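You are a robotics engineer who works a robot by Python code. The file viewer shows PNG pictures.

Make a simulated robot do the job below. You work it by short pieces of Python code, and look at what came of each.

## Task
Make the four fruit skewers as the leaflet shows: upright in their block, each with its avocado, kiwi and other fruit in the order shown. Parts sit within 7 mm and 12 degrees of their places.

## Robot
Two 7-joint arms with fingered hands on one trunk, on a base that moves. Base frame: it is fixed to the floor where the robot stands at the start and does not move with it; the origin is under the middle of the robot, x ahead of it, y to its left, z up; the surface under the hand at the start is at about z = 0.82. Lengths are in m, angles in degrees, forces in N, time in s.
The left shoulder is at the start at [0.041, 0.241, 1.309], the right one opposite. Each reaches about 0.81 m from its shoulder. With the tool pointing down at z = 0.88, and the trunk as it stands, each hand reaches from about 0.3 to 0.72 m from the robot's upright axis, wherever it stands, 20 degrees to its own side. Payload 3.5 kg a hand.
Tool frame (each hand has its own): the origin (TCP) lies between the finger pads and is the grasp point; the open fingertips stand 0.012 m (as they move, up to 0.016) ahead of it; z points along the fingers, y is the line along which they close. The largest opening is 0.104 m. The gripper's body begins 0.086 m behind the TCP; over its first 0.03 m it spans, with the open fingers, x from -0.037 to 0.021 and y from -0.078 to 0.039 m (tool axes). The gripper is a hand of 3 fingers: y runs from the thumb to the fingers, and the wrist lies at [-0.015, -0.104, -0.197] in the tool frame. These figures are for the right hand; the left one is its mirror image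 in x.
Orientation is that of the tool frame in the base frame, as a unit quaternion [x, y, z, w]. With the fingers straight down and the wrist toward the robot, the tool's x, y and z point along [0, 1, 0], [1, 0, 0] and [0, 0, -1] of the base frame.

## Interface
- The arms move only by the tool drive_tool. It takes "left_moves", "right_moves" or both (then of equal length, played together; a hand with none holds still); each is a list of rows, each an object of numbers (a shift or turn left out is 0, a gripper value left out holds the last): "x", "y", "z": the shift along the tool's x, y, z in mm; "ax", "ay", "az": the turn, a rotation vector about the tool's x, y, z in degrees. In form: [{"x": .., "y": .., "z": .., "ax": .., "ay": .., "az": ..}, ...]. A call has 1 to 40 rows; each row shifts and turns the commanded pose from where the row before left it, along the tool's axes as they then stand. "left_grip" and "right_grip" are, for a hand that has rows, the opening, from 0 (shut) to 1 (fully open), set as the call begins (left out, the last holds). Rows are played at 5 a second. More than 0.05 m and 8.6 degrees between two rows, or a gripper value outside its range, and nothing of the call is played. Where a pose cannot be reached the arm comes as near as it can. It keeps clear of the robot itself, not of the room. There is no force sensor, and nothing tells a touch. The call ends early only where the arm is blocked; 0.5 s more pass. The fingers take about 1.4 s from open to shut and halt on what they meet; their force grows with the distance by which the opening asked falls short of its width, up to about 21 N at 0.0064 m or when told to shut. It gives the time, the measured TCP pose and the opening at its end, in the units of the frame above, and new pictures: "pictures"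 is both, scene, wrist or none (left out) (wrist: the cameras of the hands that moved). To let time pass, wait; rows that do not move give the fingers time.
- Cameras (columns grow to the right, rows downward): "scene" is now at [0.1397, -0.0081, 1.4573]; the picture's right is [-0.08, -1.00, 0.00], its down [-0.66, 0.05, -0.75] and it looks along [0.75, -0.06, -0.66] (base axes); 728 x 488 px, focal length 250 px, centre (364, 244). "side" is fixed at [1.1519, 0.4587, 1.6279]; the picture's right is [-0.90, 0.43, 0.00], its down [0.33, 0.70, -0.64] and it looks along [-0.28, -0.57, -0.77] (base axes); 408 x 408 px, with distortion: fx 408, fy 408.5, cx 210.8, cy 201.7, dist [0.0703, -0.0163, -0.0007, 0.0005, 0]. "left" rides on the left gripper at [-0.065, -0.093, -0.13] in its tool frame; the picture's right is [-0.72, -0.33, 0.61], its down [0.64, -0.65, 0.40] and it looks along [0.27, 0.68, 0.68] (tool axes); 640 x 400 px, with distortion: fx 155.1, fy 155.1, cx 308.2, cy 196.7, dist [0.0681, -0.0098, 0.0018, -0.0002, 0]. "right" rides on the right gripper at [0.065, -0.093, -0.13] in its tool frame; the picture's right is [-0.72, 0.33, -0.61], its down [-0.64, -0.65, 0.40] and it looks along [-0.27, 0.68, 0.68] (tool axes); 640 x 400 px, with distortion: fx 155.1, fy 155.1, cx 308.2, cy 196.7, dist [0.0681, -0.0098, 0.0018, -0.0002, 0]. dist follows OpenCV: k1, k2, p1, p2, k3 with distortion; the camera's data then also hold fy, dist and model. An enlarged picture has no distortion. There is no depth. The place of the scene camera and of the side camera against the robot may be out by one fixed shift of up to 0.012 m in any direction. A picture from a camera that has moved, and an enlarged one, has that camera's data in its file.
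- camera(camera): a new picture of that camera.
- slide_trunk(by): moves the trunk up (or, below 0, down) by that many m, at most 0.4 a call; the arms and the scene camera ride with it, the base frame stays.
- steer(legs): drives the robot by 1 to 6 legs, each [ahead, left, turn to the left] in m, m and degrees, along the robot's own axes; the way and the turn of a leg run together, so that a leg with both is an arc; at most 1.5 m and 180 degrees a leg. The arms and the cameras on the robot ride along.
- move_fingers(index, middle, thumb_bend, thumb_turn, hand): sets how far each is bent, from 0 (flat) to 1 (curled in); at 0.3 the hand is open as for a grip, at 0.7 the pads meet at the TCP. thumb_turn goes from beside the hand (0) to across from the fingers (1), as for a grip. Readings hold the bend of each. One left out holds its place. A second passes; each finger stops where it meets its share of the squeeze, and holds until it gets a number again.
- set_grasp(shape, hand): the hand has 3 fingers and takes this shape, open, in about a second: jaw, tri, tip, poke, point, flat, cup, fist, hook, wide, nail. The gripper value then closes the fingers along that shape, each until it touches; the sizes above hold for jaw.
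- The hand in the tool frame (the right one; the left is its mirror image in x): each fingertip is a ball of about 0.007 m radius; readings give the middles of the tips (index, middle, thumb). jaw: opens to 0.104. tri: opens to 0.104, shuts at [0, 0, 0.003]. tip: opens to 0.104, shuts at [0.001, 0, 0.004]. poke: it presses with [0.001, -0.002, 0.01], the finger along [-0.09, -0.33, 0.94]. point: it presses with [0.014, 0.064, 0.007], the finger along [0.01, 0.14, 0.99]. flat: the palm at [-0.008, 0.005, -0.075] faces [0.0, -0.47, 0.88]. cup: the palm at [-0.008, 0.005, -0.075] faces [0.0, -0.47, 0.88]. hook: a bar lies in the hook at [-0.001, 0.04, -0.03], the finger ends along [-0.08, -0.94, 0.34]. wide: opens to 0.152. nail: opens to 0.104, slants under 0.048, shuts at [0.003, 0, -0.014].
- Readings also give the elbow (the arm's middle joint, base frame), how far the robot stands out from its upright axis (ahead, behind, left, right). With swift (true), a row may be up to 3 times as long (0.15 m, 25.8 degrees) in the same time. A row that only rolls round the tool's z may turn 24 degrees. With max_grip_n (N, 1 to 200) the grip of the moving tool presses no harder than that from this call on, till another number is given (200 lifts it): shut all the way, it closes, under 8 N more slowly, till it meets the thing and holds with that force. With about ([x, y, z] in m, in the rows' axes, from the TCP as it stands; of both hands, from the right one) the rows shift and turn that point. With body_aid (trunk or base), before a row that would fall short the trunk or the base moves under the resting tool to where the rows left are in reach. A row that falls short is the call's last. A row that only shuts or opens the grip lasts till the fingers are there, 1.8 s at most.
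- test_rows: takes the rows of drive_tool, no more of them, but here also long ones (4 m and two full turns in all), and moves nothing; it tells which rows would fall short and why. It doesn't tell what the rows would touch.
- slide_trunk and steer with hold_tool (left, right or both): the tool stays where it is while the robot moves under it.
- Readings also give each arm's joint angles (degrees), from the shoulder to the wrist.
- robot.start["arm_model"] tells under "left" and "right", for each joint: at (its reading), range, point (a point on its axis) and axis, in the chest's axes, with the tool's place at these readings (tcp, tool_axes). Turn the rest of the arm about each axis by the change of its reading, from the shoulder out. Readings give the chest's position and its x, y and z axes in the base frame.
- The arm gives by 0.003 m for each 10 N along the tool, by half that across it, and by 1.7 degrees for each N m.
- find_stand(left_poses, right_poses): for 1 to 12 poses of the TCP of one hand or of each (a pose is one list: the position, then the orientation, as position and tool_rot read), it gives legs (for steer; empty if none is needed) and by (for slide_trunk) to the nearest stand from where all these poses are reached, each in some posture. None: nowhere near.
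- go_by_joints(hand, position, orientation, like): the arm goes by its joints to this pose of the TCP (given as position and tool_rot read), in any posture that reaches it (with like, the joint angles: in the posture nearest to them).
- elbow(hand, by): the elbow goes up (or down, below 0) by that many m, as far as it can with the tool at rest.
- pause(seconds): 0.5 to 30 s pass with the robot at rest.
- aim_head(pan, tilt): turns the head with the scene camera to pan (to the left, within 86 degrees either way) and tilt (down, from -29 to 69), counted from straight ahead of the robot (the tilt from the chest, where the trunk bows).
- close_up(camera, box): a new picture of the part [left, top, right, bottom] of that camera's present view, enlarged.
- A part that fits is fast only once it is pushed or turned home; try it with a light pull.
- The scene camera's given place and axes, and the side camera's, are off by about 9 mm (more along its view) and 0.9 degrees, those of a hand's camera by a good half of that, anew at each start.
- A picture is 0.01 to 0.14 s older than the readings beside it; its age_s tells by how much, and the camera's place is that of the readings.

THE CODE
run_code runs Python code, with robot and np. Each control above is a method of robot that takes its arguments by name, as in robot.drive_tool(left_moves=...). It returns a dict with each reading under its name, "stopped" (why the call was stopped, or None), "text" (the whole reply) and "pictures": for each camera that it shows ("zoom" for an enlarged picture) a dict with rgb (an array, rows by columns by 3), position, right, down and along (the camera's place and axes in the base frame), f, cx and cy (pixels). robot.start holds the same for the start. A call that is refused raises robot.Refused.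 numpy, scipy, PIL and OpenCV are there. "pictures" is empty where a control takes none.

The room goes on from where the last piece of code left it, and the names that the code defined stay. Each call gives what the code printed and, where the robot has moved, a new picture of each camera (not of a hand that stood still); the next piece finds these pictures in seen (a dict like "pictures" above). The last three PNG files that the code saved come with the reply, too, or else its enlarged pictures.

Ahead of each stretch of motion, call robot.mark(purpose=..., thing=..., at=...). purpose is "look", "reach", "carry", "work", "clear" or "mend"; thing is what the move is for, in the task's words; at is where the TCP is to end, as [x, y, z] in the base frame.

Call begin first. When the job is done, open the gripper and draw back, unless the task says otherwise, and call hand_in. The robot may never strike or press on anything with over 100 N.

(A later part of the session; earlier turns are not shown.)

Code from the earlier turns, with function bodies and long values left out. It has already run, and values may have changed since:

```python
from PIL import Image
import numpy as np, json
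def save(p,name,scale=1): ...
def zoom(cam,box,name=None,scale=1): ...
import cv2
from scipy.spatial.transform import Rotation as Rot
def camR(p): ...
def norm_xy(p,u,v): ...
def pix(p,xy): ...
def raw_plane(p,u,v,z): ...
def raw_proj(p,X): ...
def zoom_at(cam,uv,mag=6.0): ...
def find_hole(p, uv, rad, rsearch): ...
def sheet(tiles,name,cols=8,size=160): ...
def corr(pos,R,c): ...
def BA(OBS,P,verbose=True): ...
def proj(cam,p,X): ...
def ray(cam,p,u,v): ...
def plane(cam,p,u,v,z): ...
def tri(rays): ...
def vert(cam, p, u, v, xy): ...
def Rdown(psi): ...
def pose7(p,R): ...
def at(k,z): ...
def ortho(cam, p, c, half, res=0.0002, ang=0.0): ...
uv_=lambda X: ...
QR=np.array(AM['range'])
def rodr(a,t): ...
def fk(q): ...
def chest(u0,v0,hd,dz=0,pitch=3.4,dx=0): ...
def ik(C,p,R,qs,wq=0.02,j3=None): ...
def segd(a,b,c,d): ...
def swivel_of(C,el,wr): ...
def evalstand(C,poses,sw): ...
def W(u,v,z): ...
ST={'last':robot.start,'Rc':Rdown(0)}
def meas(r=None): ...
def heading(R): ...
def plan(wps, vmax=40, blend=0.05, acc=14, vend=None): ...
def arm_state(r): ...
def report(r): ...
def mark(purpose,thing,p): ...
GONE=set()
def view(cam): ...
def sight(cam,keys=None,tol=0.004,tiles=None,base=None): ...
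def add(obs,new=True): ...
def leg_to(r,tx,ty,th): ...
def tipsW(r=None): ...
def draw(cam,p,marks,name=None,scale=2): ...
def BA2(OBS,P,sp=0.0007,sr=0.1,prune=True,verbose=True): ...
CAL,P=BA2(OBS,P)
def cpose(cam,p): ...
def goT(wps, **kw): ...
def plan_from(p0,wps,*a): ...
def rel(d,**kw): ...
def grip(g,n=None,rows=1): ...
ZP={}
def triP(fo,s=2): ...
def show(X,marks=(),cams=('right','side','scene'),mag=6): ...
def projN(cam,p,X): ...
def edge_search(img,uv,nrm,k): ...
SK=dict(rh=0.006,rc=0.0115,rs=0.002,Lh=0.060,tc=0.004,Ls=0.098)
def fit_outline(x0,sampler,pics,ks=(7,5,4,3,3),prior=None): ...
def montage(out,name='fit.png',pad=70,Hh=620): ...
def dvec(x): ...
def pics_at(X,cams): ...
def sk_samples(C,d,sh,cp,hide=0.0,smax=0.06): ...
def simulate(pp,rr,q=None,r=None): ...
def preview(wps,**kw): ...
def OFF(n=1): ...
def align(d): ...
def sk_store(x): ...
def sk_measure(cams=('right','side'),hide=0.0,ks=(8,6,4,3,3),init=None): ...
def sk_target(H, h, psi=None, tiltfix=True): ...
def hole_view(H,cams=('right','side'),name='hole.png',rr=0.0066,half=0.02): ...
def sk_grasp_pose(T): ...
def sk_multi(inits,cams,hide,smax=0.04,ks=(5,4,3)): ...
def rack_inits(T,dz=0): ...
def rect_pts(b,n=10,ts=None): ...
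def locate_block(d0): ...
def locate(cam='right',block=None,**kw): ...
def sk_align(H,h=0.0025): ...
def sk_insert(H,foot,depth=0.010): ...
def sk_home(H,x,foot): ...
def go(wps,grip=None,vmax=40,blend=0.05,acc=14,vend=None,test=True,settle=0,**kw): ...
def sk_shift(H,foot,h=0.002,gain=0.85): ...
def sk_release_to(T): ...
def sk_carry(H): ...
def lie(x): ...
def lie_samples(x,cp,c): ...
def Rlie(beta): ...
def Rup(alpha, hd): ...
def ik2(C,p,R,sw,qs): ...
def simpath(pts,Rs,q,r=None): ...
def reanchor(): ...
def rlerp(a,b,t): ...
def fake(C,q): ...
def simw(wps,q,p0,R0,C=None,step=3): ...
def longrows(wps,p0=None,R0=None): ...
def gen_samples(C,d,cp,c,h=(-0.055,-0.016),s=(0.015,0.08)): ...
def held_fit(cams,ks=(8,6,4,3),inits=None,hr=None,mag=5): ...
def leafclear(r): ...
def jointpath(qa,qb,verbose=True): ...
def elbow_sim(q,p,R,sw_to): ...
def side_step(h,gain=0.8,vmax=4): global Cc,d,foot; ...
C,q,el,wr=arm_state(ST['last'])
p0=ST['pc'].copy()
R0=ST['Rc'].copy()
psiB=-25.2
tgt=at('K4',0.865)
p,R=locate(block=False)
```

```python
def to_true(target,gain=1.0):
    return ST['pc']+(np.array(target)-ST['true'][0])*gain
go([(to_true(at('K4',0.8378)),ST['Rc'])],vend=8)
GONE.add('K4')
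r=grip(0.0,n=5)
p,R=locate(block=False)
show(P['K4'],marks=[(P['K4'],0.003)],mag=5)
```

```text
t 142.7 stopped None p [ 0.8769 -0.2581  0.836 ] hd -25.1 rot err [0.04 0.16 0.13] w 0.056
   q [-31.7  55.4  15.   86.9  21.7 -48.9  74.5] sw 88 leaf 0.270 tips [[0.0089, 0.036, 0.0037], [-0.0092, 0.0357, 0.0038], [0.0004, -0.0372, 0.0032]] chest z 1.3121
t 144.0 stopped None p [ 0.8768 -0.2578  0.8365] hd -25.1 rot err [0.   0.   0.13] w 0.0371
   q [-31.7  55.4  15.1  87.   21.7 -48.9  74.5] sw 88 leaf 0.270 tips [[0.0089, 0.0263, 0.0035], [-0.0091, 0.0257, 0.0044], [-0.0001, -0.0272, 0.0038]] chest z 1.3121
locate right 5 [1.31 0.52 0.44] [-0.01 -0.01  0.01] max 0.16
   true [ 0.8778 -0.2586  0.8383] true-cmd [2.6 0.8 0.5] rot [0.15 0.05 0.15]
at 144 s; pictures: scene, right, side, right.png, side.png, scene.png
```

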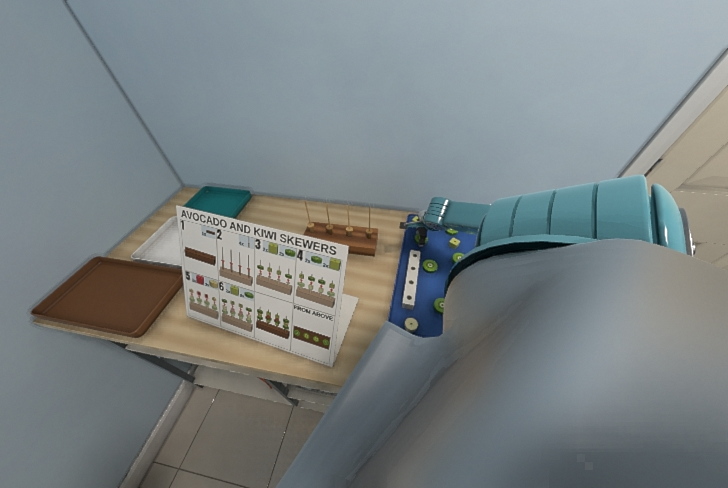

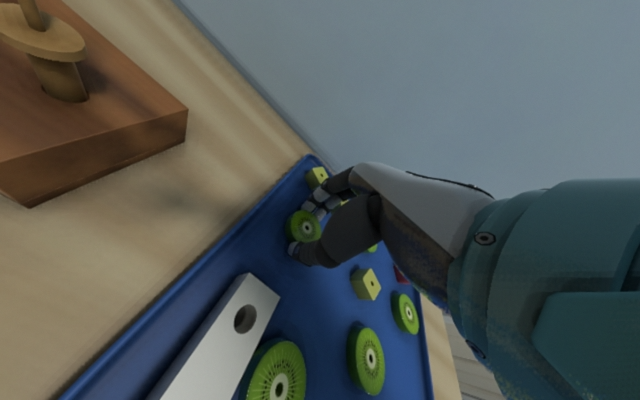

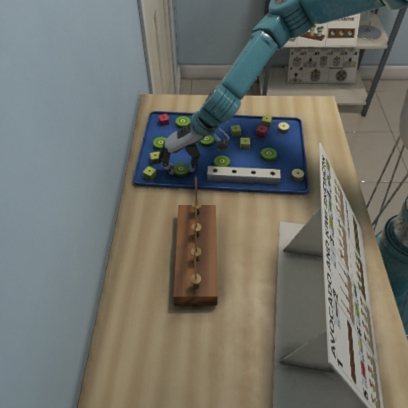

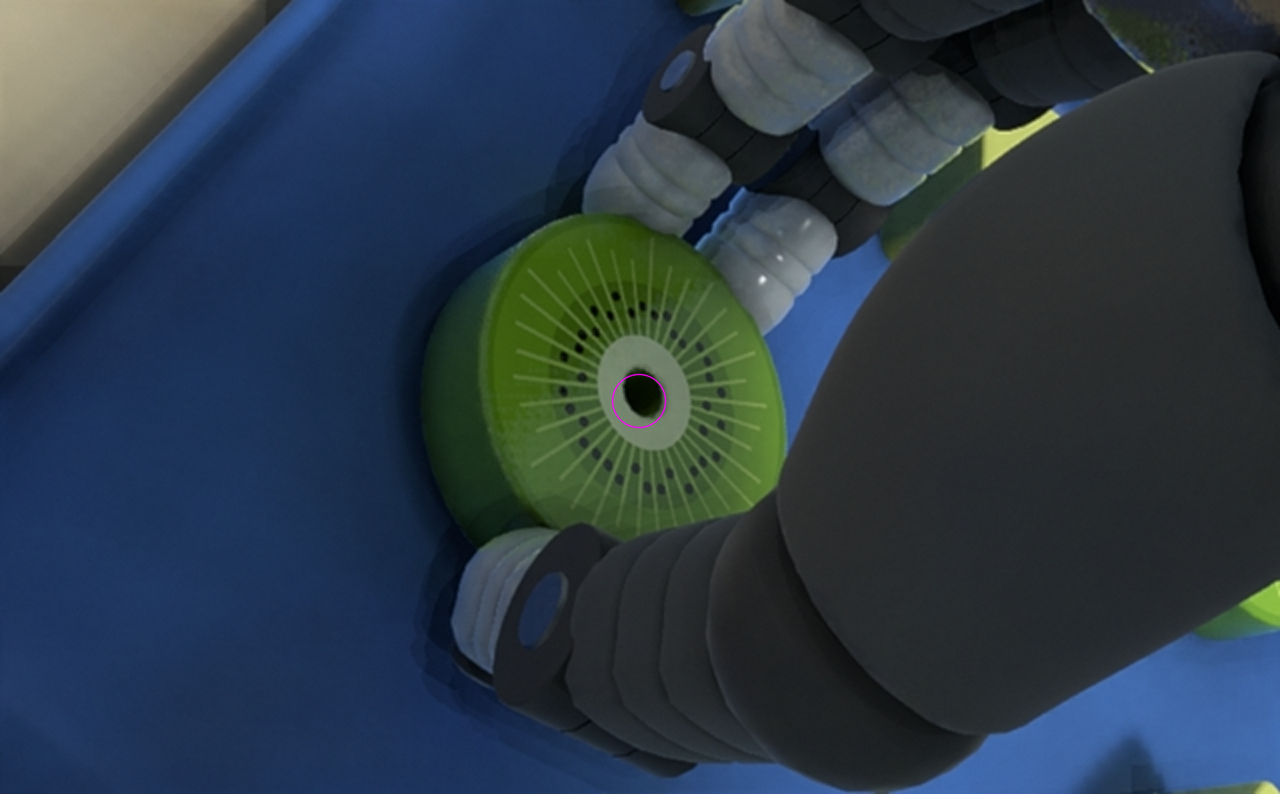

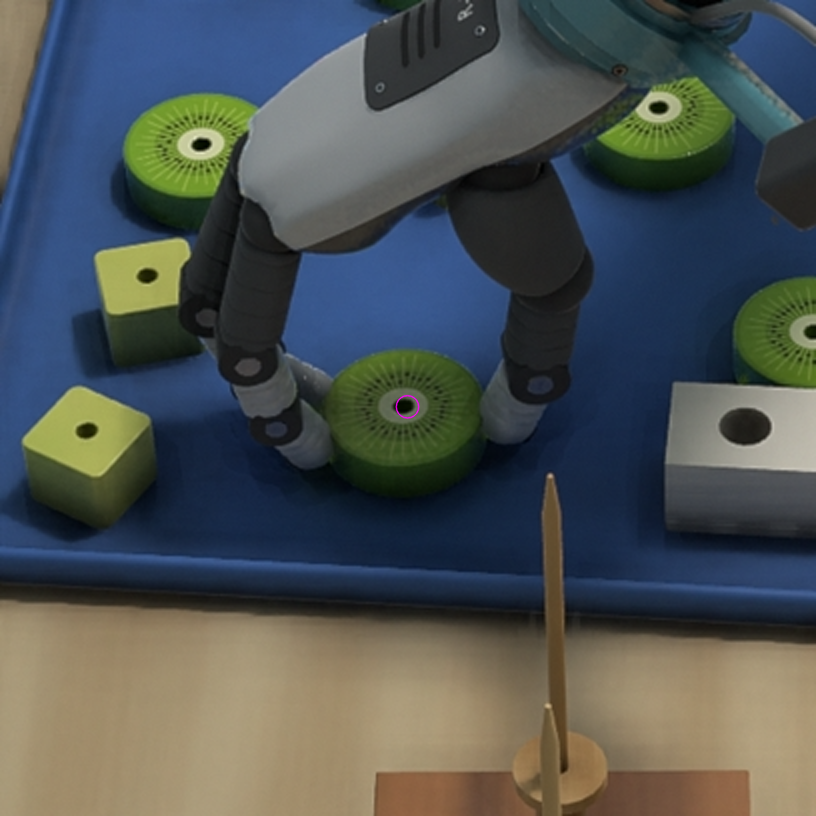

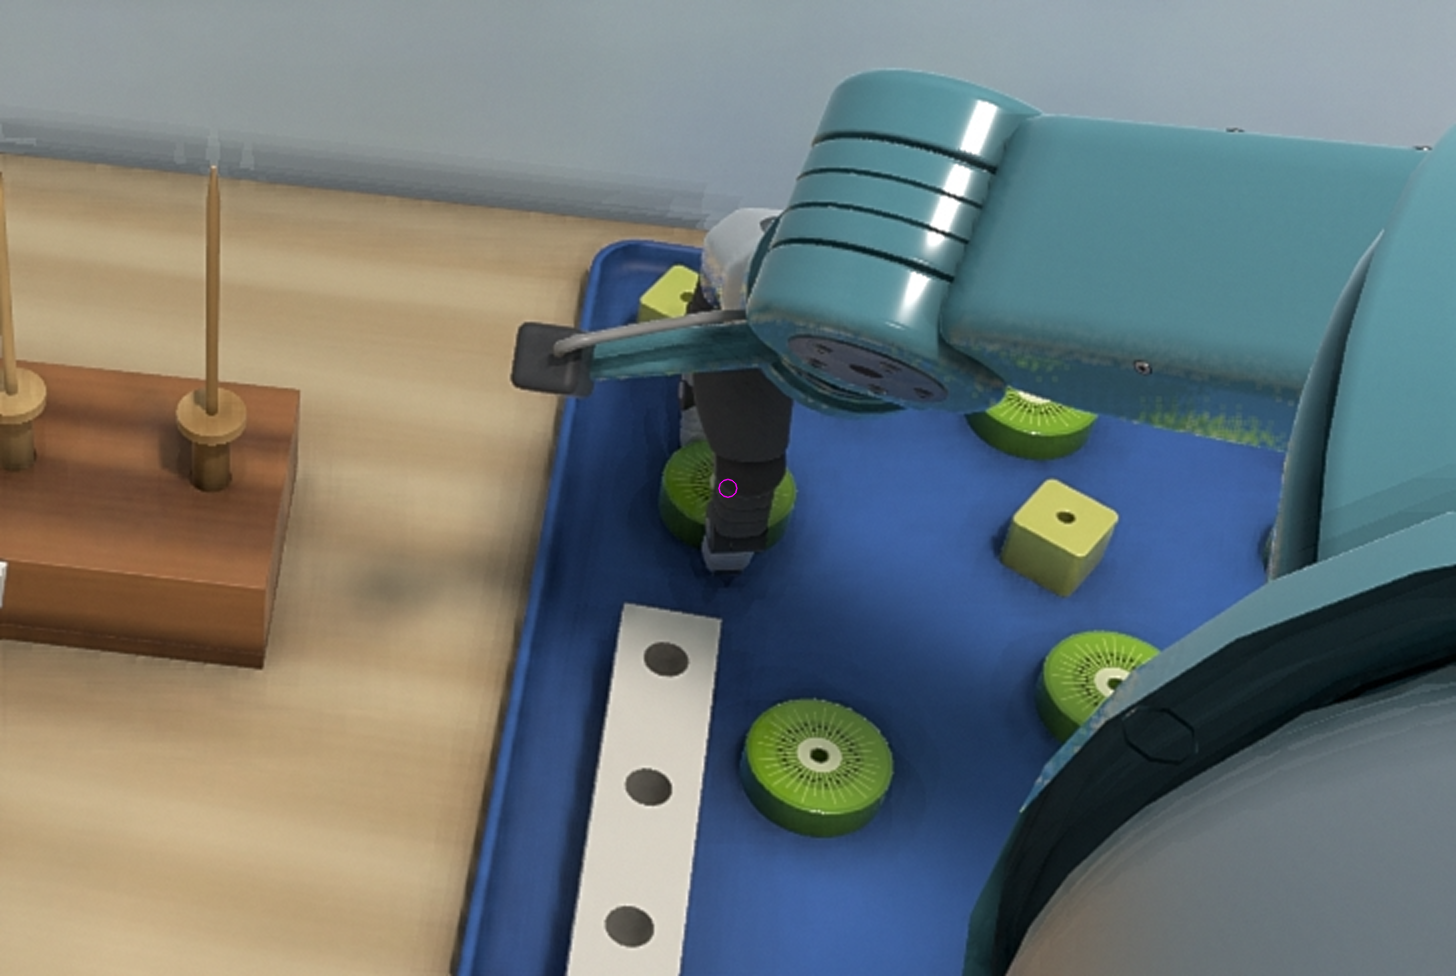

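```python
print(SK)
locate('scene',verbose=False)
TIP={}
def shaft_samples(x,cp,z0,ztip=0.988):
    C=np.r_[x[:2],0.890]; Tp=np.r_[x[2:4],ztip]; d=(Tp-C)/np.linalg.norm(Tp-C); w=cp-Tp; w-=d*(w@d); w/=np.linalg.norm(w); s=np.cross(d,w); X=[];T=[]
    for sg in (1,-1):
        for z in np.linspace(z0,0.974,26): X.append(C+d*(z-0.890)+sg*s*0.00195); T.append(d)
    return np.array(X),np.array(T)
def tip_measure(H,cams,z0=0.897,ks=(5,4,3,2,2),name='fit.png',mag=6,plot=True):
    x0=np.r_[P[H][:2],TIP.get(H,P[H])[:2]]
    pics={c:zoom_at(c,proj(c,view(c),at(H,(z0+0.988)/2)),mag if c!='right' else 3) for c in cams}
    # the handle turns about a point inside the block
    pri=lambda x:(x[:2]-(P[H][:2]+(x[2:4]-P[H][:2])*0.31))/0.0003
    x,out=fit_outline(x0,lambda x,cp,c:shaft_samples(x,cp,z0),pics,ks=ks,prior=pri)
    t=np.r_[x[2:4],0.988]; print(H,'tip',t,'off hole',((t-P[H])[:2]*1000).round(1),[(o[0],int(o[3]),o[4]) for o in out])
    return t,out
outs=[]
for H in ['H1','H2','H3','H4']:
    t,o=tip_measure(H,('scene','side')); TIP[H]=t; outs+=o
montage(outs,pad=50,Hh=700)
```

```text
{'rh': 0.006, 'rc': 0.011, 'rs': 0.00195, 'Lh': 0.0564, 'tc': 0.0035, 'Ls': 0.098}
H1 tip [ 0.9086 -0.0877  0.988 ] off hole [-0.1 -0.3] [('scene', 52, 52), ('side', 47, 52)]
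H2 tip [ 0.9354 -0.0295  0.988 ] off hole [-0.4  0.2] [('scene', 50, 52), ('side', 52, 52)]
H3 tip [0.9626 0.0284 0.988 ] off hole [-0.5  0.3] [('scene', 50, 52), ('side', 44, 52)]
H4 tip [0.9898 0.0863 0.988 ] off hole [-0.5  0.3] [('scene', 51, 52), ('side', 47, 52)]
at 144 s; pictures: none, as the robot has not moved
```

```python
import os; print(os.getcwd(), Image.open('fit.png').size)
DIM={'K':(0.022,0.012),'B':(0.016,0.016),'A':(0.013,0.020),'R':(0.013,0.020)}
def hole_ray(c,X,rs=0.004):
    p=zoom_at(c,proj(c,view(c),X),6); pos,R=cpose(c,p); dep=(X-pos)@R[:,2]; u=proj(c,p,X); rad=p['f']*0.0027/dep
    r=find_hole(p,u,rad,p['f']*rs/dep); ZP[c]=p
    if r is None: return None
    poly=np.array([proj(c,p,X+0.003*np.array([np.cos(a),np.sin(a),0])) for a in np.linspace(0,2*np.pi,24,endpoint=False)])
    return ray(c,p,*r[0]),r[0],r[1],r[2]/cv2.contourArea(poly.astype(np.float32))
def fruit_frame(x):
    n=np.array([x[3]*10,x[4]*10,1.]); n/=np.linalg.norm(n); a=x[5]*10; e1=np.array([np.cos(a),np.sin(a),0]); e1-=n*(e1@n); e1/=np.linalg.norm(e1)
    return n,e1,np.cross(n,e1)
def fruit_samples(kind,x,cp,fil=0.0012):
    r,h=DIM[kind]; C=x[:3]; n,e1,e2=fruit_frame(x); X=[];T=[]
    for a in np.linspace(0,2*np.pi,20,endpoint=False):
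        X.append(C+0.00285*(e1*np.cos(a)+e2*np.sin(a))); T.append(-e1*np.sin(a)+e2*np.cos(a))
    def edge(Pt,t,o,top):
        # silhouette of a filleted edge: o outward normal of the side
        c=Pt-o*fil+(-n*fil if top else n*fil); w=cp-c; w-=t*(w@t); w/=np.linalg.norm(w); s=np.cross(t,w)
        if s@(o+(n if top else -n))<0: s=-s
        X.append(c+s*fil); T.append(t)
    if kind in 'KB':
        w=cp-C; a0=np.arctan2(w@e2,w@e1)
        for a in a0+np.radians(np.linspace(100,260,24)):
            o=e1*np.cos(a)+e2*np.sin(a); edge(C+r*o,np.cross(n,o),o,True)
        for a in a0+np.radians(np.linspace(-80,80,24)):
            o=e1*np.cos(a)+e2*np.sin(a); edge(C+r*o-n*h,np.cross(n,o),o,False)
    return np.array(X),np.array(T)
p,R=ST['true']
rs={c:hole_ray(c,P['K4']) for c in ('right','side')}
print({c:v[1:] for c,v in rs.items()})
X,e=tri([v[0] for v in rs.values()]); print(X,e,P['K4'],'in tool',(R.T@(X-p)*1000).round(2))
print('hand only',plane('right',ZP['right'],*rs['right'][1],0.8368))
pics={c:ZP[c] for c in rs}
x,out=fit_outline(np.r_[X,0,0,0],lambda x,cp,c:fruit_samples('K',x,cp),pics,ks=(3,2,2),prior=lambda x:x[5:]*1e4)
print(x[:3],np.degrees(x[3:]*10),[(o[0],int(o[3]),o[4]) for o in out]); montage(out,'fit2.png',Hh=600)
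```

```text
/workdir/runs/start0 (2231, 700)
{'right': (array([321.9755, 195.4482]), np.float64(0.5277352459341241), np.float64(0.8480659088696901)), 'side': (array([201.6544, 203.1214]), np.float64(0.4966702316196693), np.float64(0.8841267137921975))}
[ 0.8774 -0.2592  0.837 ] [0.03, 0.03] [ 0.8764 -0.2588  0.8368] in tool [-0.76 -0.12  1.3 ]
hand only [ 0.8775 -0.2594  0.8368]
[ 0.8774 -0.2589  0.837 ] [-0.3226  1.5896 -0.    ] [('right', 43, 68), ('side', 66, 68)]
at 144 s; pictures: fit2.png
```

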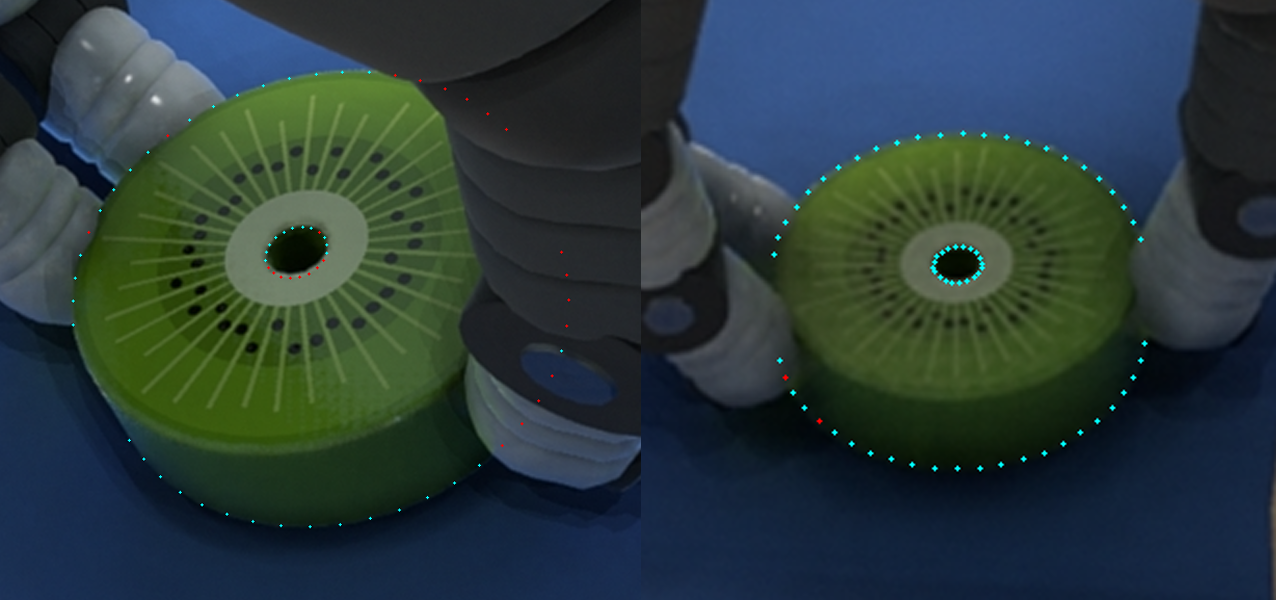

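```python
ST['hole']=R.T@(X-p); ST['kind']='K'
def tcp_for(H,zbottom,Rt):
    # TCP (true) that puts the held fruit's hole over the tip with its underside at zbottom
    top=np.r_[TIP[H][:2],zbottom+DIM[ST['kind']][1]]
    return top-Rt@ST['hole']
RB=Rdown(psiB)
def carry_wps(H,Rt=None,gap=0.008):
    Rt=RB if Rt is None else Rt
    t=tcp_for(H,0.988+gap,Rt)-[0.0005,-0.0003,0.0003]; p0=ST['pc']
    u,v,_=uv_(p0); zc=t[2]+0.018
    up=np.r_[p0[:2],0.90]
    mid=W(u+(0.836-u)*0.6,max(v,0.27) ,zc)
    return [(up,ST['Rc'],0.03),(mid,Rt,0.07),(np.r_[t[:2],zc],Rt,0.03),(t,Rt)]
wps=carry_wps('H4')
o=preview(wps+[(at('H4',0.92),RB)])
rows,Rn,pp,rr=plan_from(ST['pc'],wps,40,0.05,14,None)
for a in pp: print(uv_(a).round(3))
print([(round(x[1]),round(x[2],3)) for x in o[-6:]])
```

```text
end q [-85. 145.  38.  61.  73. -50. 111.] sw 138 min leaf 0.117 limit margin -19
[0.891 0.197 0.838]
[0.891 0.197 0.846]
[0.891 0.197 0.866]
[0.89  0.201 0.898]
[0.883 0.216 0.932]
[0.874 0.234 0.965]
[0.866 0.256 0.994]
[0.858 0.286 1.016]
[0.852 0.322 1.026]
[0.847 0.36  1.027]
[0.843 0.397 1.027]
[0.838 0.435 1.027]
[0.833 0.473 1.027]
[0.829 0.51  1.027]
[0.825 0.542 1.026]
[0.823 0.556 1.016]
[0.823 0.556 1.009]
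[(130, np.float64(0.183)), (132, np.float64(0.174)), (134, np.float64(0.146)), (136, np.float64(0.127)), (138, np.float64(0.119)), (138, np.float64(0.117))]
at 144 s; pictures: none, as the robot has not moved
```

```python
C,q,el,wr=arm_state(ST['last'])
o=simw(wps+[(at('H4',0.92),RB)],q,ST['pc'],ST['Rc'],step=1)
print(robot.test_rows(right_moves=rows)['text'])
for sw in (80,72,65):
    q2,dz,Q=elbow_sim(q,*meas(),sw); print('sw',sw,q2.round(0),round(dz,3))
    o=simw(wps+[(at('H4',0.92),RB)],q2,ST['pc'],ST['Rc'],step=4)
```

```text
0 [0.89 0.2  0.84] [-33.  56.  17.  89.  22. -50.  75.] 89 0.269
1 [0.89 0.2  0.86] [-36.  57.  20.  91.  24. -52.  75.] 89 0.267
2 [0.89 0.2  0.89] [-41.  58.  26.  96.  26. -55.  74.] 89 0.264
3 [0.89 0.21 0.92] [-44.  59.  32. 101.  29. -60.  73.] 87 0.256
4 [0.88 0.22 0.95] [-45.  60.  36. 106.  31. -66.  74.] 85 0.245
5 [0.87 0.24 0.98] [-45.  62.  39. 110.  33. -72.  74.] 83 0.238
6 [0.86 0.27 1.  ] [-43.  66.  39. 113.  35. -77.  77.] 82 0.231
7 [0.86 0.3  1.02] [-39.  72.  35. 113.  38. -80.  82.] 85 0.223
8 [0.85 0.33 1.03] [-36.  83.  27. 111.  43. -78.  90.] 93 0.213
9 [0.85 0.37 1.03] [-39.  98.  21. 108.  50. -70. 102.] 109 0.205
10 [0.84 0.4  1.03] [-47. 109.  24. 104.  55. -66. 108.] 118 0.2
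11 [0.84 0.44 1.03] [-53. 117.  27.  98.  60. -63. 111.] 123 0.195
12 [0.83 0.47 1.03] [-58. 124.  31.  92.  64. -62. 111.] 127 0.19
13 [0.83 0.51 1.03] [-63. 131.  33.  85.  69. -61. 110.] 129 0.185
14 [0.83 0.54 1.03] [-67. 137.  36.  77.  73. -60. 107.] 131 0.18
15 [0.82 0.56 1.  ] [-72. 140.  37.  71.  74. -58. 108.] 133 0.159
16 [0.82 0.56 0.97] [-78. 142.  37.  68.  73. -55. 110.] 135 0.137
17 [0.82 0.56 0.94] [-82. 144.  38.  64.  73. -52. 111.] 137 0.124
18 [0.82 0.56 0.93] [-84. 145.  38.  62.  73. -51. 111.] 138 0.118
19 [0.82 0.56 0.92] [-85. 145.  38.  61.  73. -50. 111.] 138 0.117
19 [0.82 0.56 0.92] [-85. 145.  38.  61.  73. -50. 111.] 138 0.117
every row is in reach
right fingertips at the last pose, as now bent (base frame): [[1.017, 0.085, 1.004], [1.009, 0.068, 1.004], [0.965, 0.099, 1.005]]
sw 80 [-29.  50.  19.  87.  20. -51.  68.] -0.021
0 [0.89 0.2  0.84] [-31.  50.  20.  89.  21. -52.  68.] 80 0.268
4 [0.88 0.22 0.95] [-39.  56.  35. 106.  29. -69.  68.] 78 0.245
8 [0.85 0.33 1.03] [-23.  77.  18. 111.  39. -82.  86.] 86 0.213
12 [0.83 0.47 1.03] [ 39.  54. -27.  92.  24. -97.  76.] 60 0.168
16 [0.82 0.56 0.97] [ 49.  37. -36.  68.  14. -87.  76.] 53 0.107
19 [0.82 0.56 0.92] [ 47.  35. -37.  61.  12. -80.  78.] 53 0.087
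sw 72 [-26.  45.  23.  87.  19. -53.  61.] -0.04
0 [0.89 0.2  0.84] [-27.  45.  24.  89.  19. -54.  61.] 72 0.268
4 [0.88 0.22 0.95] [-34.  51.  35. 106.  27. -72.  62.] 70 0.245
8 [0.85 0.33 1.03] [-13.  68.  16. 111.  34. -89.  77.] 73 0.213
12 [0.83 0.47 1.03] [ 37.  51. -22.  92.  21. -98.  73.] 56 0.161
16 [0.82 0.56 0.97] [ 48.  36. -32.  68.  11. -87.  74.] 49 0.101
19 [0.82 0.56 0.92] [ 46.  33. -33.  61.   9. -80.  76.] 50 0.081
sw 65 [-23.  41.  26.  87.  17. -55.  55.] -0.057
0 [0.89 0.2  0.84] [-25.  41.  27.  89.  18. -56.  55.] 65 0.267
4 [0.88 0.22 0.95] [-29.  47.  36. 106.  24. -74.  57.] 64 0.245
8 [0.85 0.33 1.03] [ -7.  60.  17. 111.  28. -93.  70.] 64 0.211
12 [0.83 0.47 1.03] [ 35.  48. -17.  92.  17. -99.  70.] 51 0.152
16 [0.82 0.56 0.97] [ 47.  34. -27.  68.   8. -88.  71.] 45 0.093
19 [0.82 0.56 0.92] [ 45.  31. -29.  61.   6. -80.  73.] 45 0.074
at 144 s; pictures: scene, side
```

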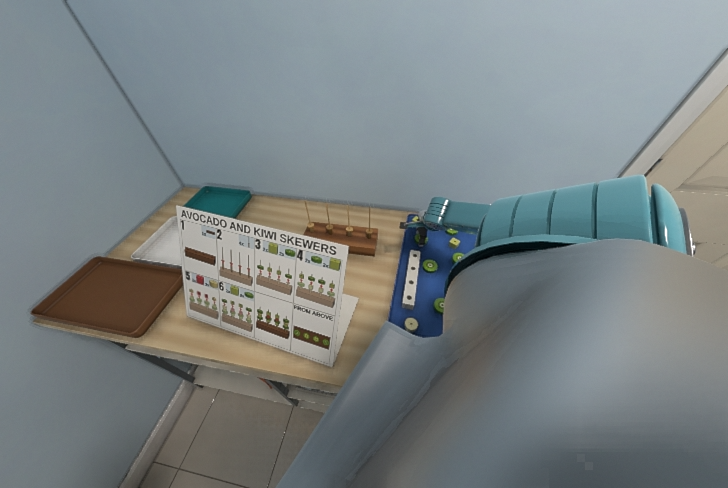

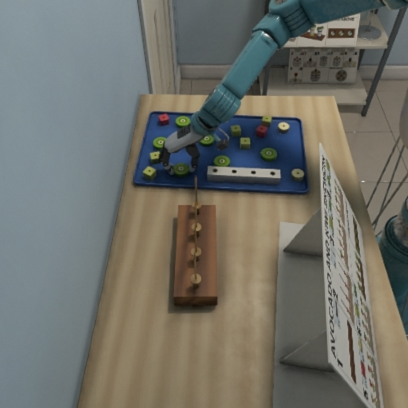

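```python
mark('carry','kiwi slice',at('H4',0.92))
r=robot.elbow(hand='right',by=-0.025); report(r)
o=preview(wps+[(at('H4',0.92),RB)])
assert o[-1][1]<90 and min(x[2] for x in o)>0.075
go(wps,settle=1)
p,R=locate()
def fruit_measure(cams=('right','side'),plot=True):
    p,R=ST['true']; X0=p+R@ST['hole']
    rs={c:hole_ray(c,X0) for c in cams}; print({c:(round(v[2],2),round(v[3],2)) if v else None for c,v in rs.items()})
    X,e=tri([v[0] for v in rs.values() if v]); print('hole',X,e,'in tool',(R.T@(X-p)*1000).round(2),'was',(ST['hole']*1000).round(2))
    return X
X=fruit_measure()
pics={c:ZP[c] for c in ('right','side')}
x,out=fit_outline(np.r_[X,0,0,0],lambda x,cp,c:fruit_samples('K',x,cp),pics,ks=(5,3,2,2),prior=lambda x:x[5:]*1e4)
print(x[:3],np.degrees(x[3:]*10),[(o[0],int(o[3]),o[4]) for o in out]); montage(out,'fit2.png',Hh=600,pad=150)
```

```text
t 144.8 stopped None p [ 0.8767 -0.2577  0.8364] hd -25.1 rot err [0.1  0.06 0.13] w 0.037
   q [-29.9  51.2  18.6  87.3  20.9 -50.8  68.7] sw 82 leaf 0.271 tips [[0.008, 0.0257, 0.0035], [-0.0086, 0.0258, 0.0037], [-0.0001, -0.0272, 0.0038]] chest z 1.3102
end q [-83. 147.  33.  61.  76. -48. 112.] sw 142 min leaf 0.117 limit margin -17
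Traceback (most recent call last):
  File "code92", line 4, in <module>
    assert o[-1][1]<90 and min(x[2] for x in o)>0.075
           ^^^^^^^^^^^^^^^^^^^^^^^^^^^^^^^^^^^^^^^^^^
AssertionError
at 145 s; pictures: scene, side
```

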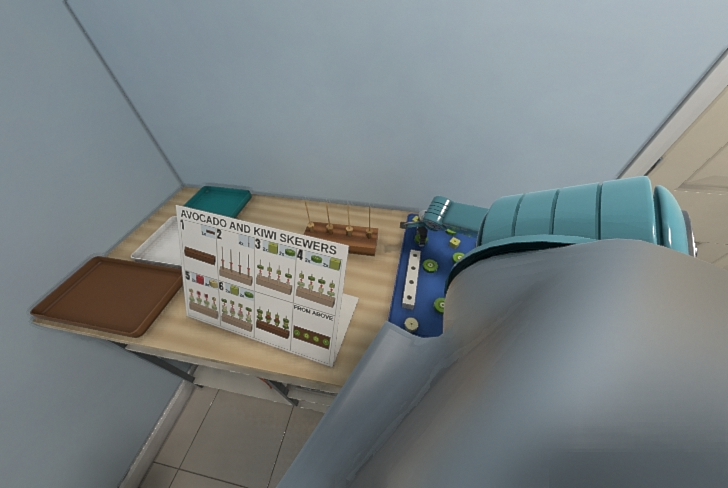

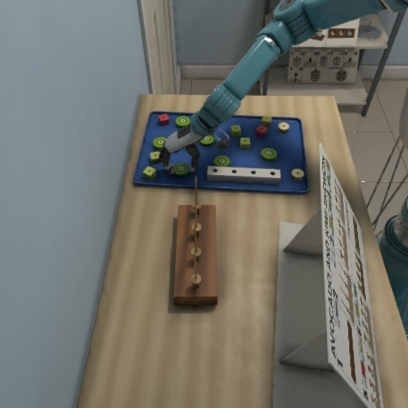

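```python
C,q,el,wr=arm_state(ST['last'])
t=tcp_for('H4',0.996,RB)
for um in (0.86,0.89,0.92):
  for zc in (1.015,1.027):
    for psi in (-25.2,-15,-40):
        Rt=Rdown(psi)
        w=[(np.r_[ST['pc'][:2],0.89],ST['Rc'],0.03),(W(um,0.31,zc),Rt,0.07),(np.r_[t[:2],zc],Rt,0.03),(t,Rt),(at('H4',0.92),Rt)]
        o=simw(w,q,ST['pc'],ST['Rc'],step=0)
        print(um,zc,psi,'max j2 %.0f'%max(x[0][1] for x in o),'end',o[-1][0].round(0),round(o[-1][1]),round(min(x[2] for x in o),3),'max step',np.abs(np.diff([x[0] for x in o],axis=0)).max().round(0))
```

```text
0.86 1.015 -25.2 max j2 74 end [ 47.  34. -35.  61.  11. -80.  77.] 51 0.084 max step 20.0
0.86 1.015 -15 max j2 83 end [ 44.  37. -35.  66.  14. -75.  69.] 54 0.094 max step 28.0
0.86 1.015 -40 max j2 67 end [ 52.  28. -35.  52.   6. -86.  87.] 47 0.073 max step 15.0
0.86 1.027 -25.2 max j2 78 end [ 47.  35. -36.  61.  12. -80.  77.] 53 0.086 max step 24.0
0.86 1.027 -15 max j2 144 end [-82. 144.  32.  66.  70. -42. 109.] 142 0.123 max step 23.0
0.86 1.027 -40 max j2 69 end [ 52.  29. -36.  52.   7. -86.  87.] 48 0.075 max step 17.0
0.89 1.015 -25.2 max j2 74 end [ 47.  34. -35.  61.  11. -80.  76.] 51 0.084 max step 21.0
0.89 1.015 -15 max j2 83 end [ 44.  37. -35.  66.  14. -75.  69.] 54 0.094 max step 28.0
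0.89 1.015 -40 max j2 68 end [ 52.  28. -34.  52.   6. -86.  87.] 47 0.073 max step 16.0
0.89 1.027 -25.2 max j2 80 end [ 47.  34. -36.  61.  12. -80.  77.] 52 0.086 max step 20.0
0.89 1.027 -15 max j2 144 end [-82. 144.  31.  66.  70. -42. 109.] 143 0.123 max step 22.0
0.89 1.027 -40 max j2 71 end [ 52.  29. -36.  52.   7. -86.  87.] 48 0.075 max step 17.0
0.92 1.015 -25.2 max j2 76 end [ 47.  34. -34.  61.  10. -80.  76.] 51 0.083 max step 19.0
0.92 1.015 -15 max j2 80 end [ 44.  37. -35.  66.  15. -75.  69.] 54 0.094 max step 26.0
0.92 1.015 -40 max j2 69 end [ 52.  28. -34.  52.   6. -86.  87.] 46 0.072 max step 17.0
0.92 1.027 -25.2 max j2 78 end [ 47.  34. -36.  61.  11. -80.  77.] 52 0.085 max step 22.0
0.92 1.027 -15 max j2 144 end [-81. 144.  31.  66.  70. -42. 109.] 143 0.123 max step 18.0
0.92 1.027 -40 max j2 71 end [ 52.  29. -35.  52.   7. -86.  87.] 47 0.074 max step 16.0
at 145 s; pictures: none, as the robot has not moved
```

```python
def carry_wps(H,Rt=None,gap=0.008,um=0.885,lift=0.89):
    Rt=RB if Rt is None else Rt
    t=tcp_for(H,0.988+gap,Rt)-[0.0005,-0.0003,0.0003]; p0=ST['pc']; zc=t[2]+0.010
    u,v,_=uv_(p0); up=np.r_[p0[:2],lift]
    vm=0.31 if H!='H1' else 0.28
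    return [(up,ST['Rc'],0.03),(W(um,vm,zc),Rt,0.06),(np.r_[t[:2],zc],Rt,0.02),(t,Rt)]
wps=carry_wps('H4')
o=preview(wps+[(at('H4',0.92),RB)])
assert o[-1][1]<90 and min(x[2] for x in o)>0.075
go(wps,settle=1)
p,R=locate()
def fruit_measure(cams=('right','side'),plot=True):
    p,R=ST['true']; X0=p+R@ST['hole']
    rs={c:hole_ray(c,X0) for c in cams}; print({c:(round(v[2],2),round(v[3],2)) if v else None for c,v in rs.items()})
    X,e=tri([v[0] for v in rs.values() if v]); print('hole',X,e,'in tool',(R.T@(X-p)*1000).round(2),'was',(ST['hole']*1000).round(2))
    return X
X=fruit_measure()
pics={c:ZP[c] for c in ('right','side')}
x,out=fit_outline(np.r_[X,0,0,0],lambda x,cp,c:fruit_samples('K',x,cp),pics,ks=(5,3,2,2),prior=lambda x:x[5:]*1e4)
print(x[:3],np.degrees(x[3:]*10),[(o[0],int(o[3]),o[4]) for o in out]); montage(out,'fit2.png',Hh=600,pad=150)
```

```text
end q [ 47.  34. -36.  61.  11. -80.  77.] sw 52 min leaf 0.085 limit margin 20
t 148.3 stopped None p [0.9899 0.0887 1.0089] hd -25.1 rot err [0.04 0.16 0.13] w 0.0379
   q [ 50.8  37.  -30.9  71.8  12.6 -92.9  71.3] sw 48 leaf 0.117 tips [[0.0094, 0.0247, 0.0039], [-0.0086, 0.0258, 0.0037], [-0.0001, -0.0257, 0.0033]] chest z 1.3121
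locate+block holes 6 edges 58 / 65 [ 0.02  0.23 -0.06] [-0.02  0.03 -0.09] true [0.99   0.0873 1.0092] true-cmd [0.3 0.1 0.2]
{'right': (np.float64(0.53), np.float64(0.86)), 'side': (np.float64(0.6), np.float64(0.93))}
hole [0.9894 0.0862 1.0077] [0.01, 0.01] in tool [-1.27 -0.06  1.54] was [-0.76 -0.12  1.3 ]
[0.9894 0.0865 1.0078] [1.0748 2.2376 0.    ] [('right', 39, 68), ('side', 59, 68)]
at 148 s; pictures: scene, right, side, fit2.png
```

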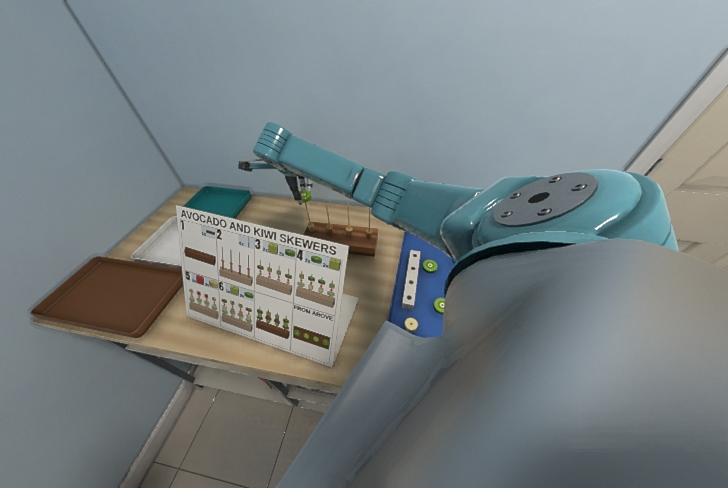

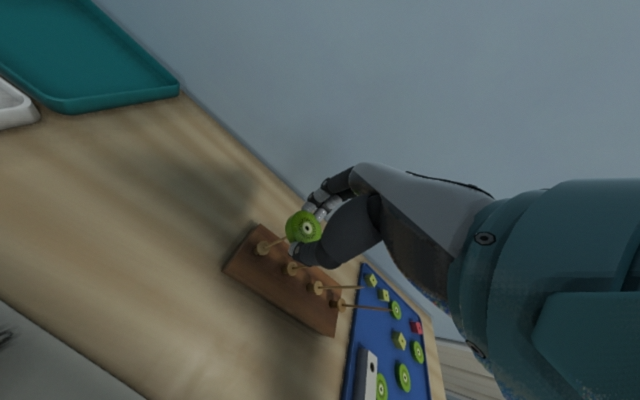

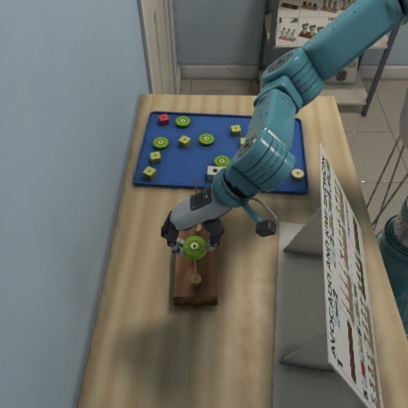

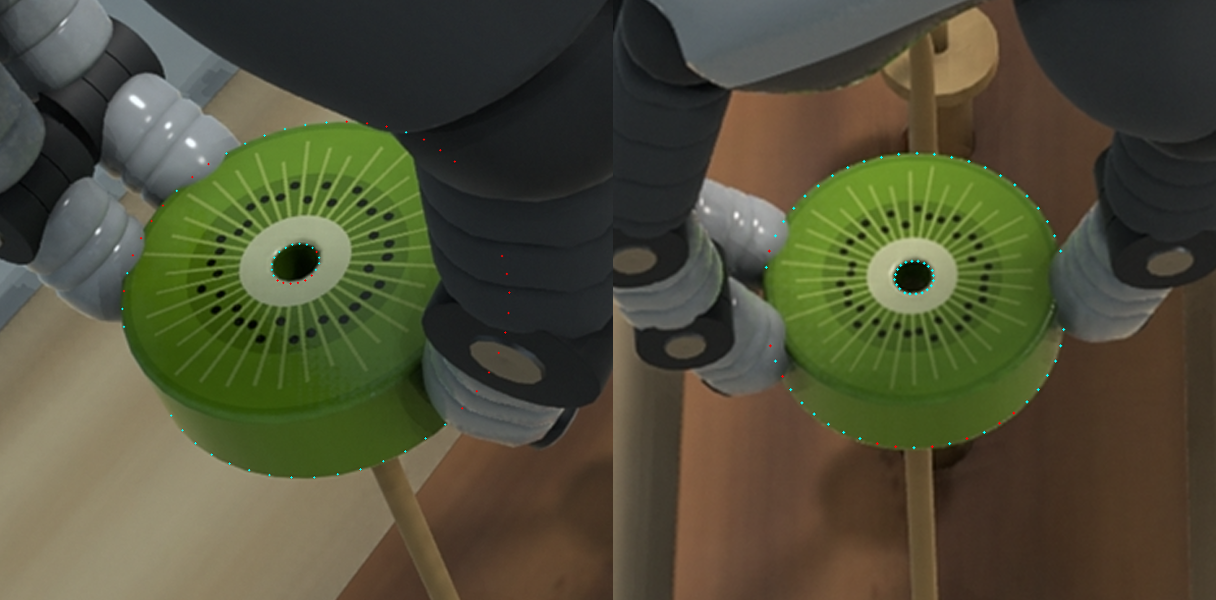

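```python
t2,o=tip_measure('H4',('right','side','scene'),z0=0.897)
d=np.r_[(TIP['H4']-x[:3])[:2],0]; print(d*1000)
preview([(ST['pc']+[0,0,-0.088],ST['Rc'])])
mark('work','kiwi slice',at('H4',0.922))
go([(ST['pc']+d*0.8+[0,0,-0.028],ST['Rc'])],vmax=8,acc=6)
p,R=locate()
show(at('H4',0.98),cams=('right','side'),mag=6)
```

```text
H4 tip [0.9899 0.0854 0.988 ] off hole [-0.4 -0.5] [('right', 39, 52), ('side', 38, 52), ('scene', 49, 52)]
[ 0.3739 -0.2628  0.    ]
end q [ 46.  33. -33.  61.   9. -80.  75.] sw 49 min leaf 0.080 limit margin 23
t 149.6 stopped None p [0.9892 0.0872 0.9816] hd -25.1 rot err [0.   0.   0.13] w 0.0379
   q [ 48.6  36.2 -31.1  69.8  11.7 -89.4  72.6] sw 48 leaf 0.106 tips [[0.0094, 0.0247, 0.0039], [-0.0086, 0.0258, 0.0037], [-0.0001, -0.0257, 0.0033]] chest z 1.3121
locate+block holes 5 edges 54 / 57 [-0.6  -0.5   1.15] [-0.03  0.   -0.02] true [0.9896 0.0861 0.9832] true-cmd [-0.4 -0.8  2.2]
at 150 s; pictures: scene, right, side, right.png, side.png
```

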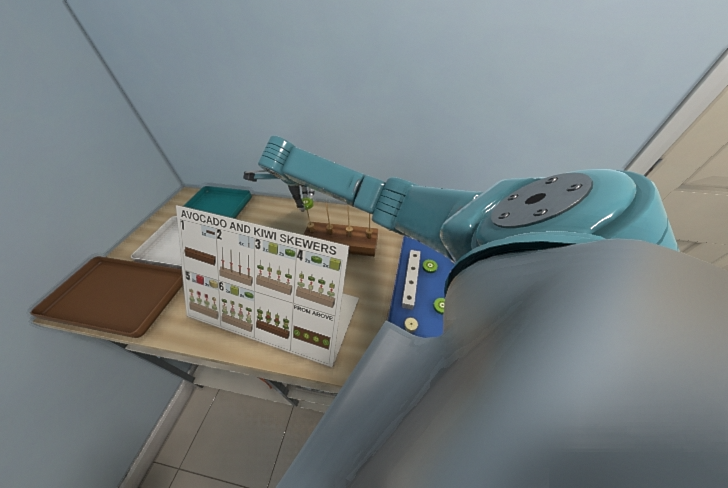

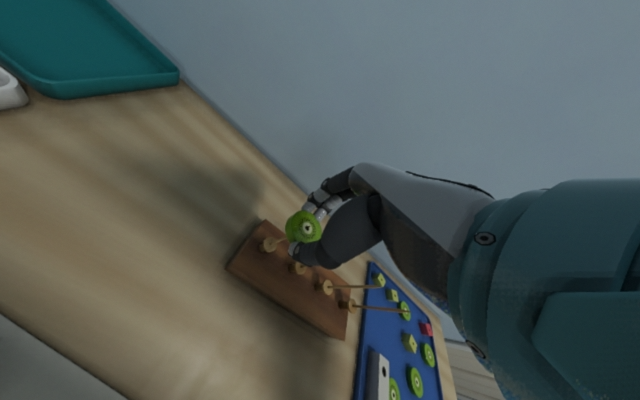

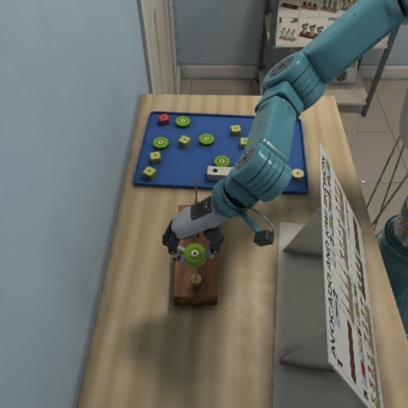

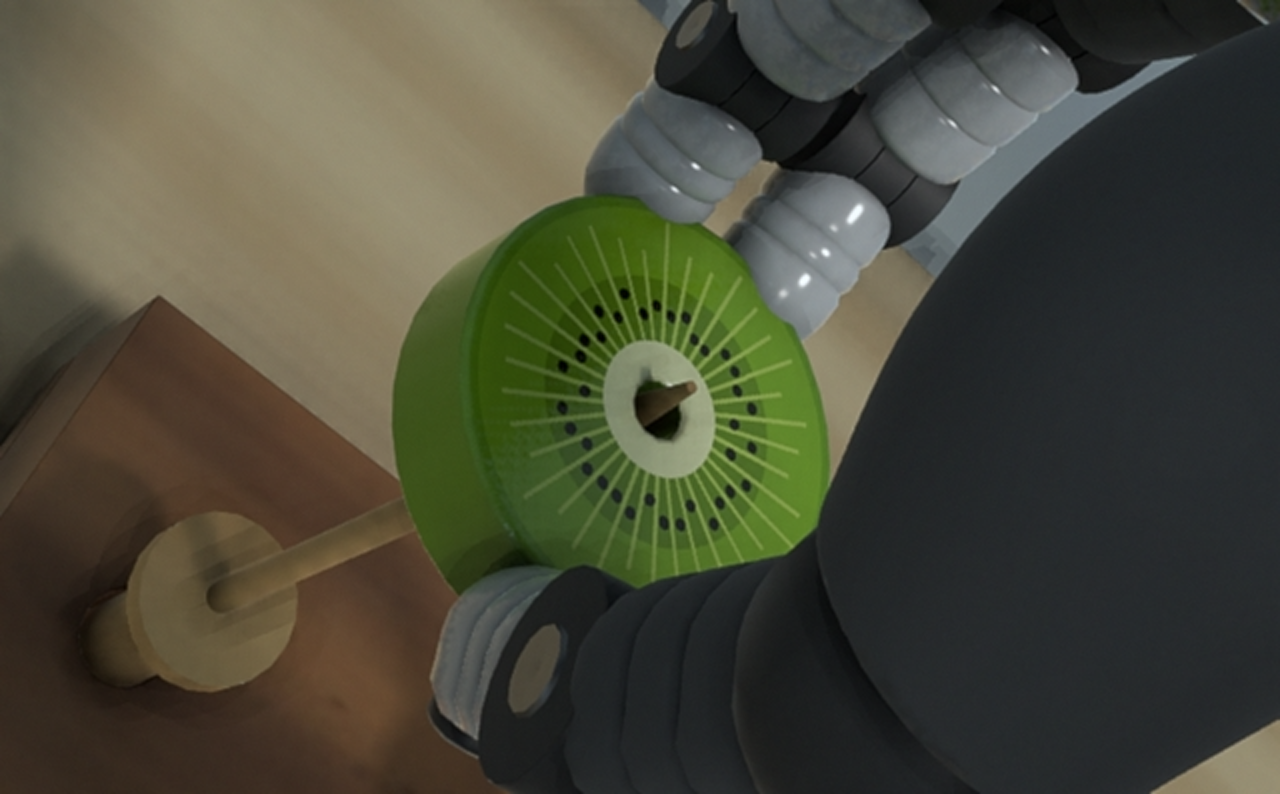

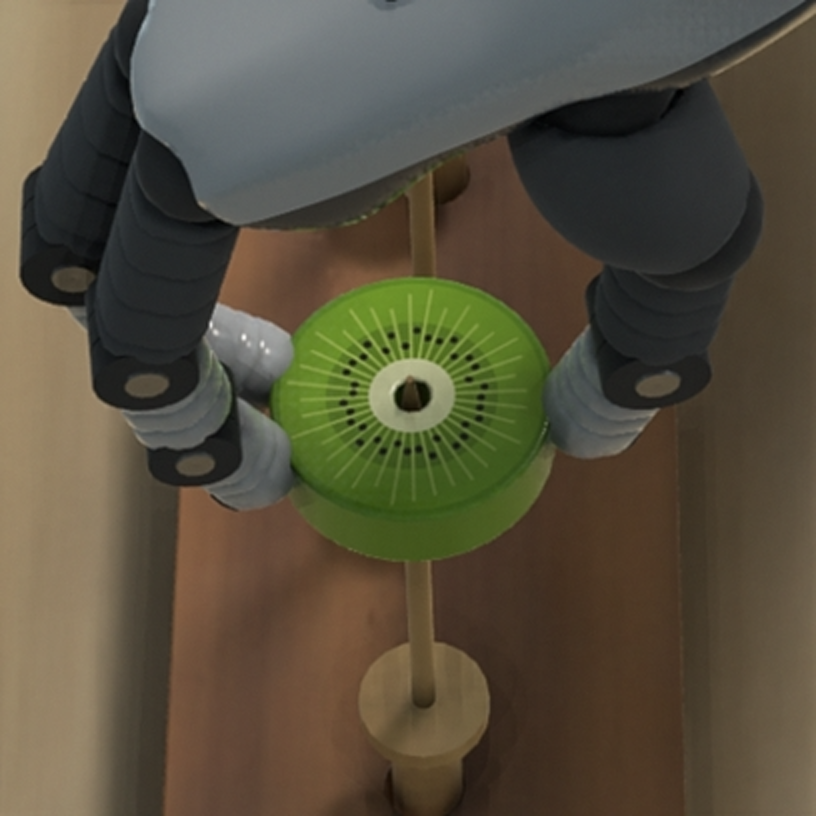

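```python
go([(ST['pc']+[0.0002,0.0003,0.9215-0.981],ST['Rc'])],vmax=20,acc=10)
p,R=locate()
show(at('H4',0.95),cams=('right','side','scene'),mag=3.5)
```

```text
t 151.1 stopped None p [0.9891 0.0877 0.9204] hd -25.1 rot err [0.1  0.06 0.13] w 0.0379
   q [ 46.5  33.8 -34.2  61.3  10.4 -80.   76. ] sw 51 leaf 0.083 tips [[0.0094, 0.0247, 0.0039], [-0.0086, 0.0258, 0.0037], [-0.0001, -0.0257, 0.0033]] chest z 1.3102
locate+block holes 3 edges 56 / 59 [-0.93 -1.58  0.66] [ 0.01 -0.02  0.01] true [0.9903 0.0861 0.9217] true-cmd [ 0.1 -1.2  0.2]
at 151 s; pictures: scene, right, side, right.png, side.png, scene.png
```

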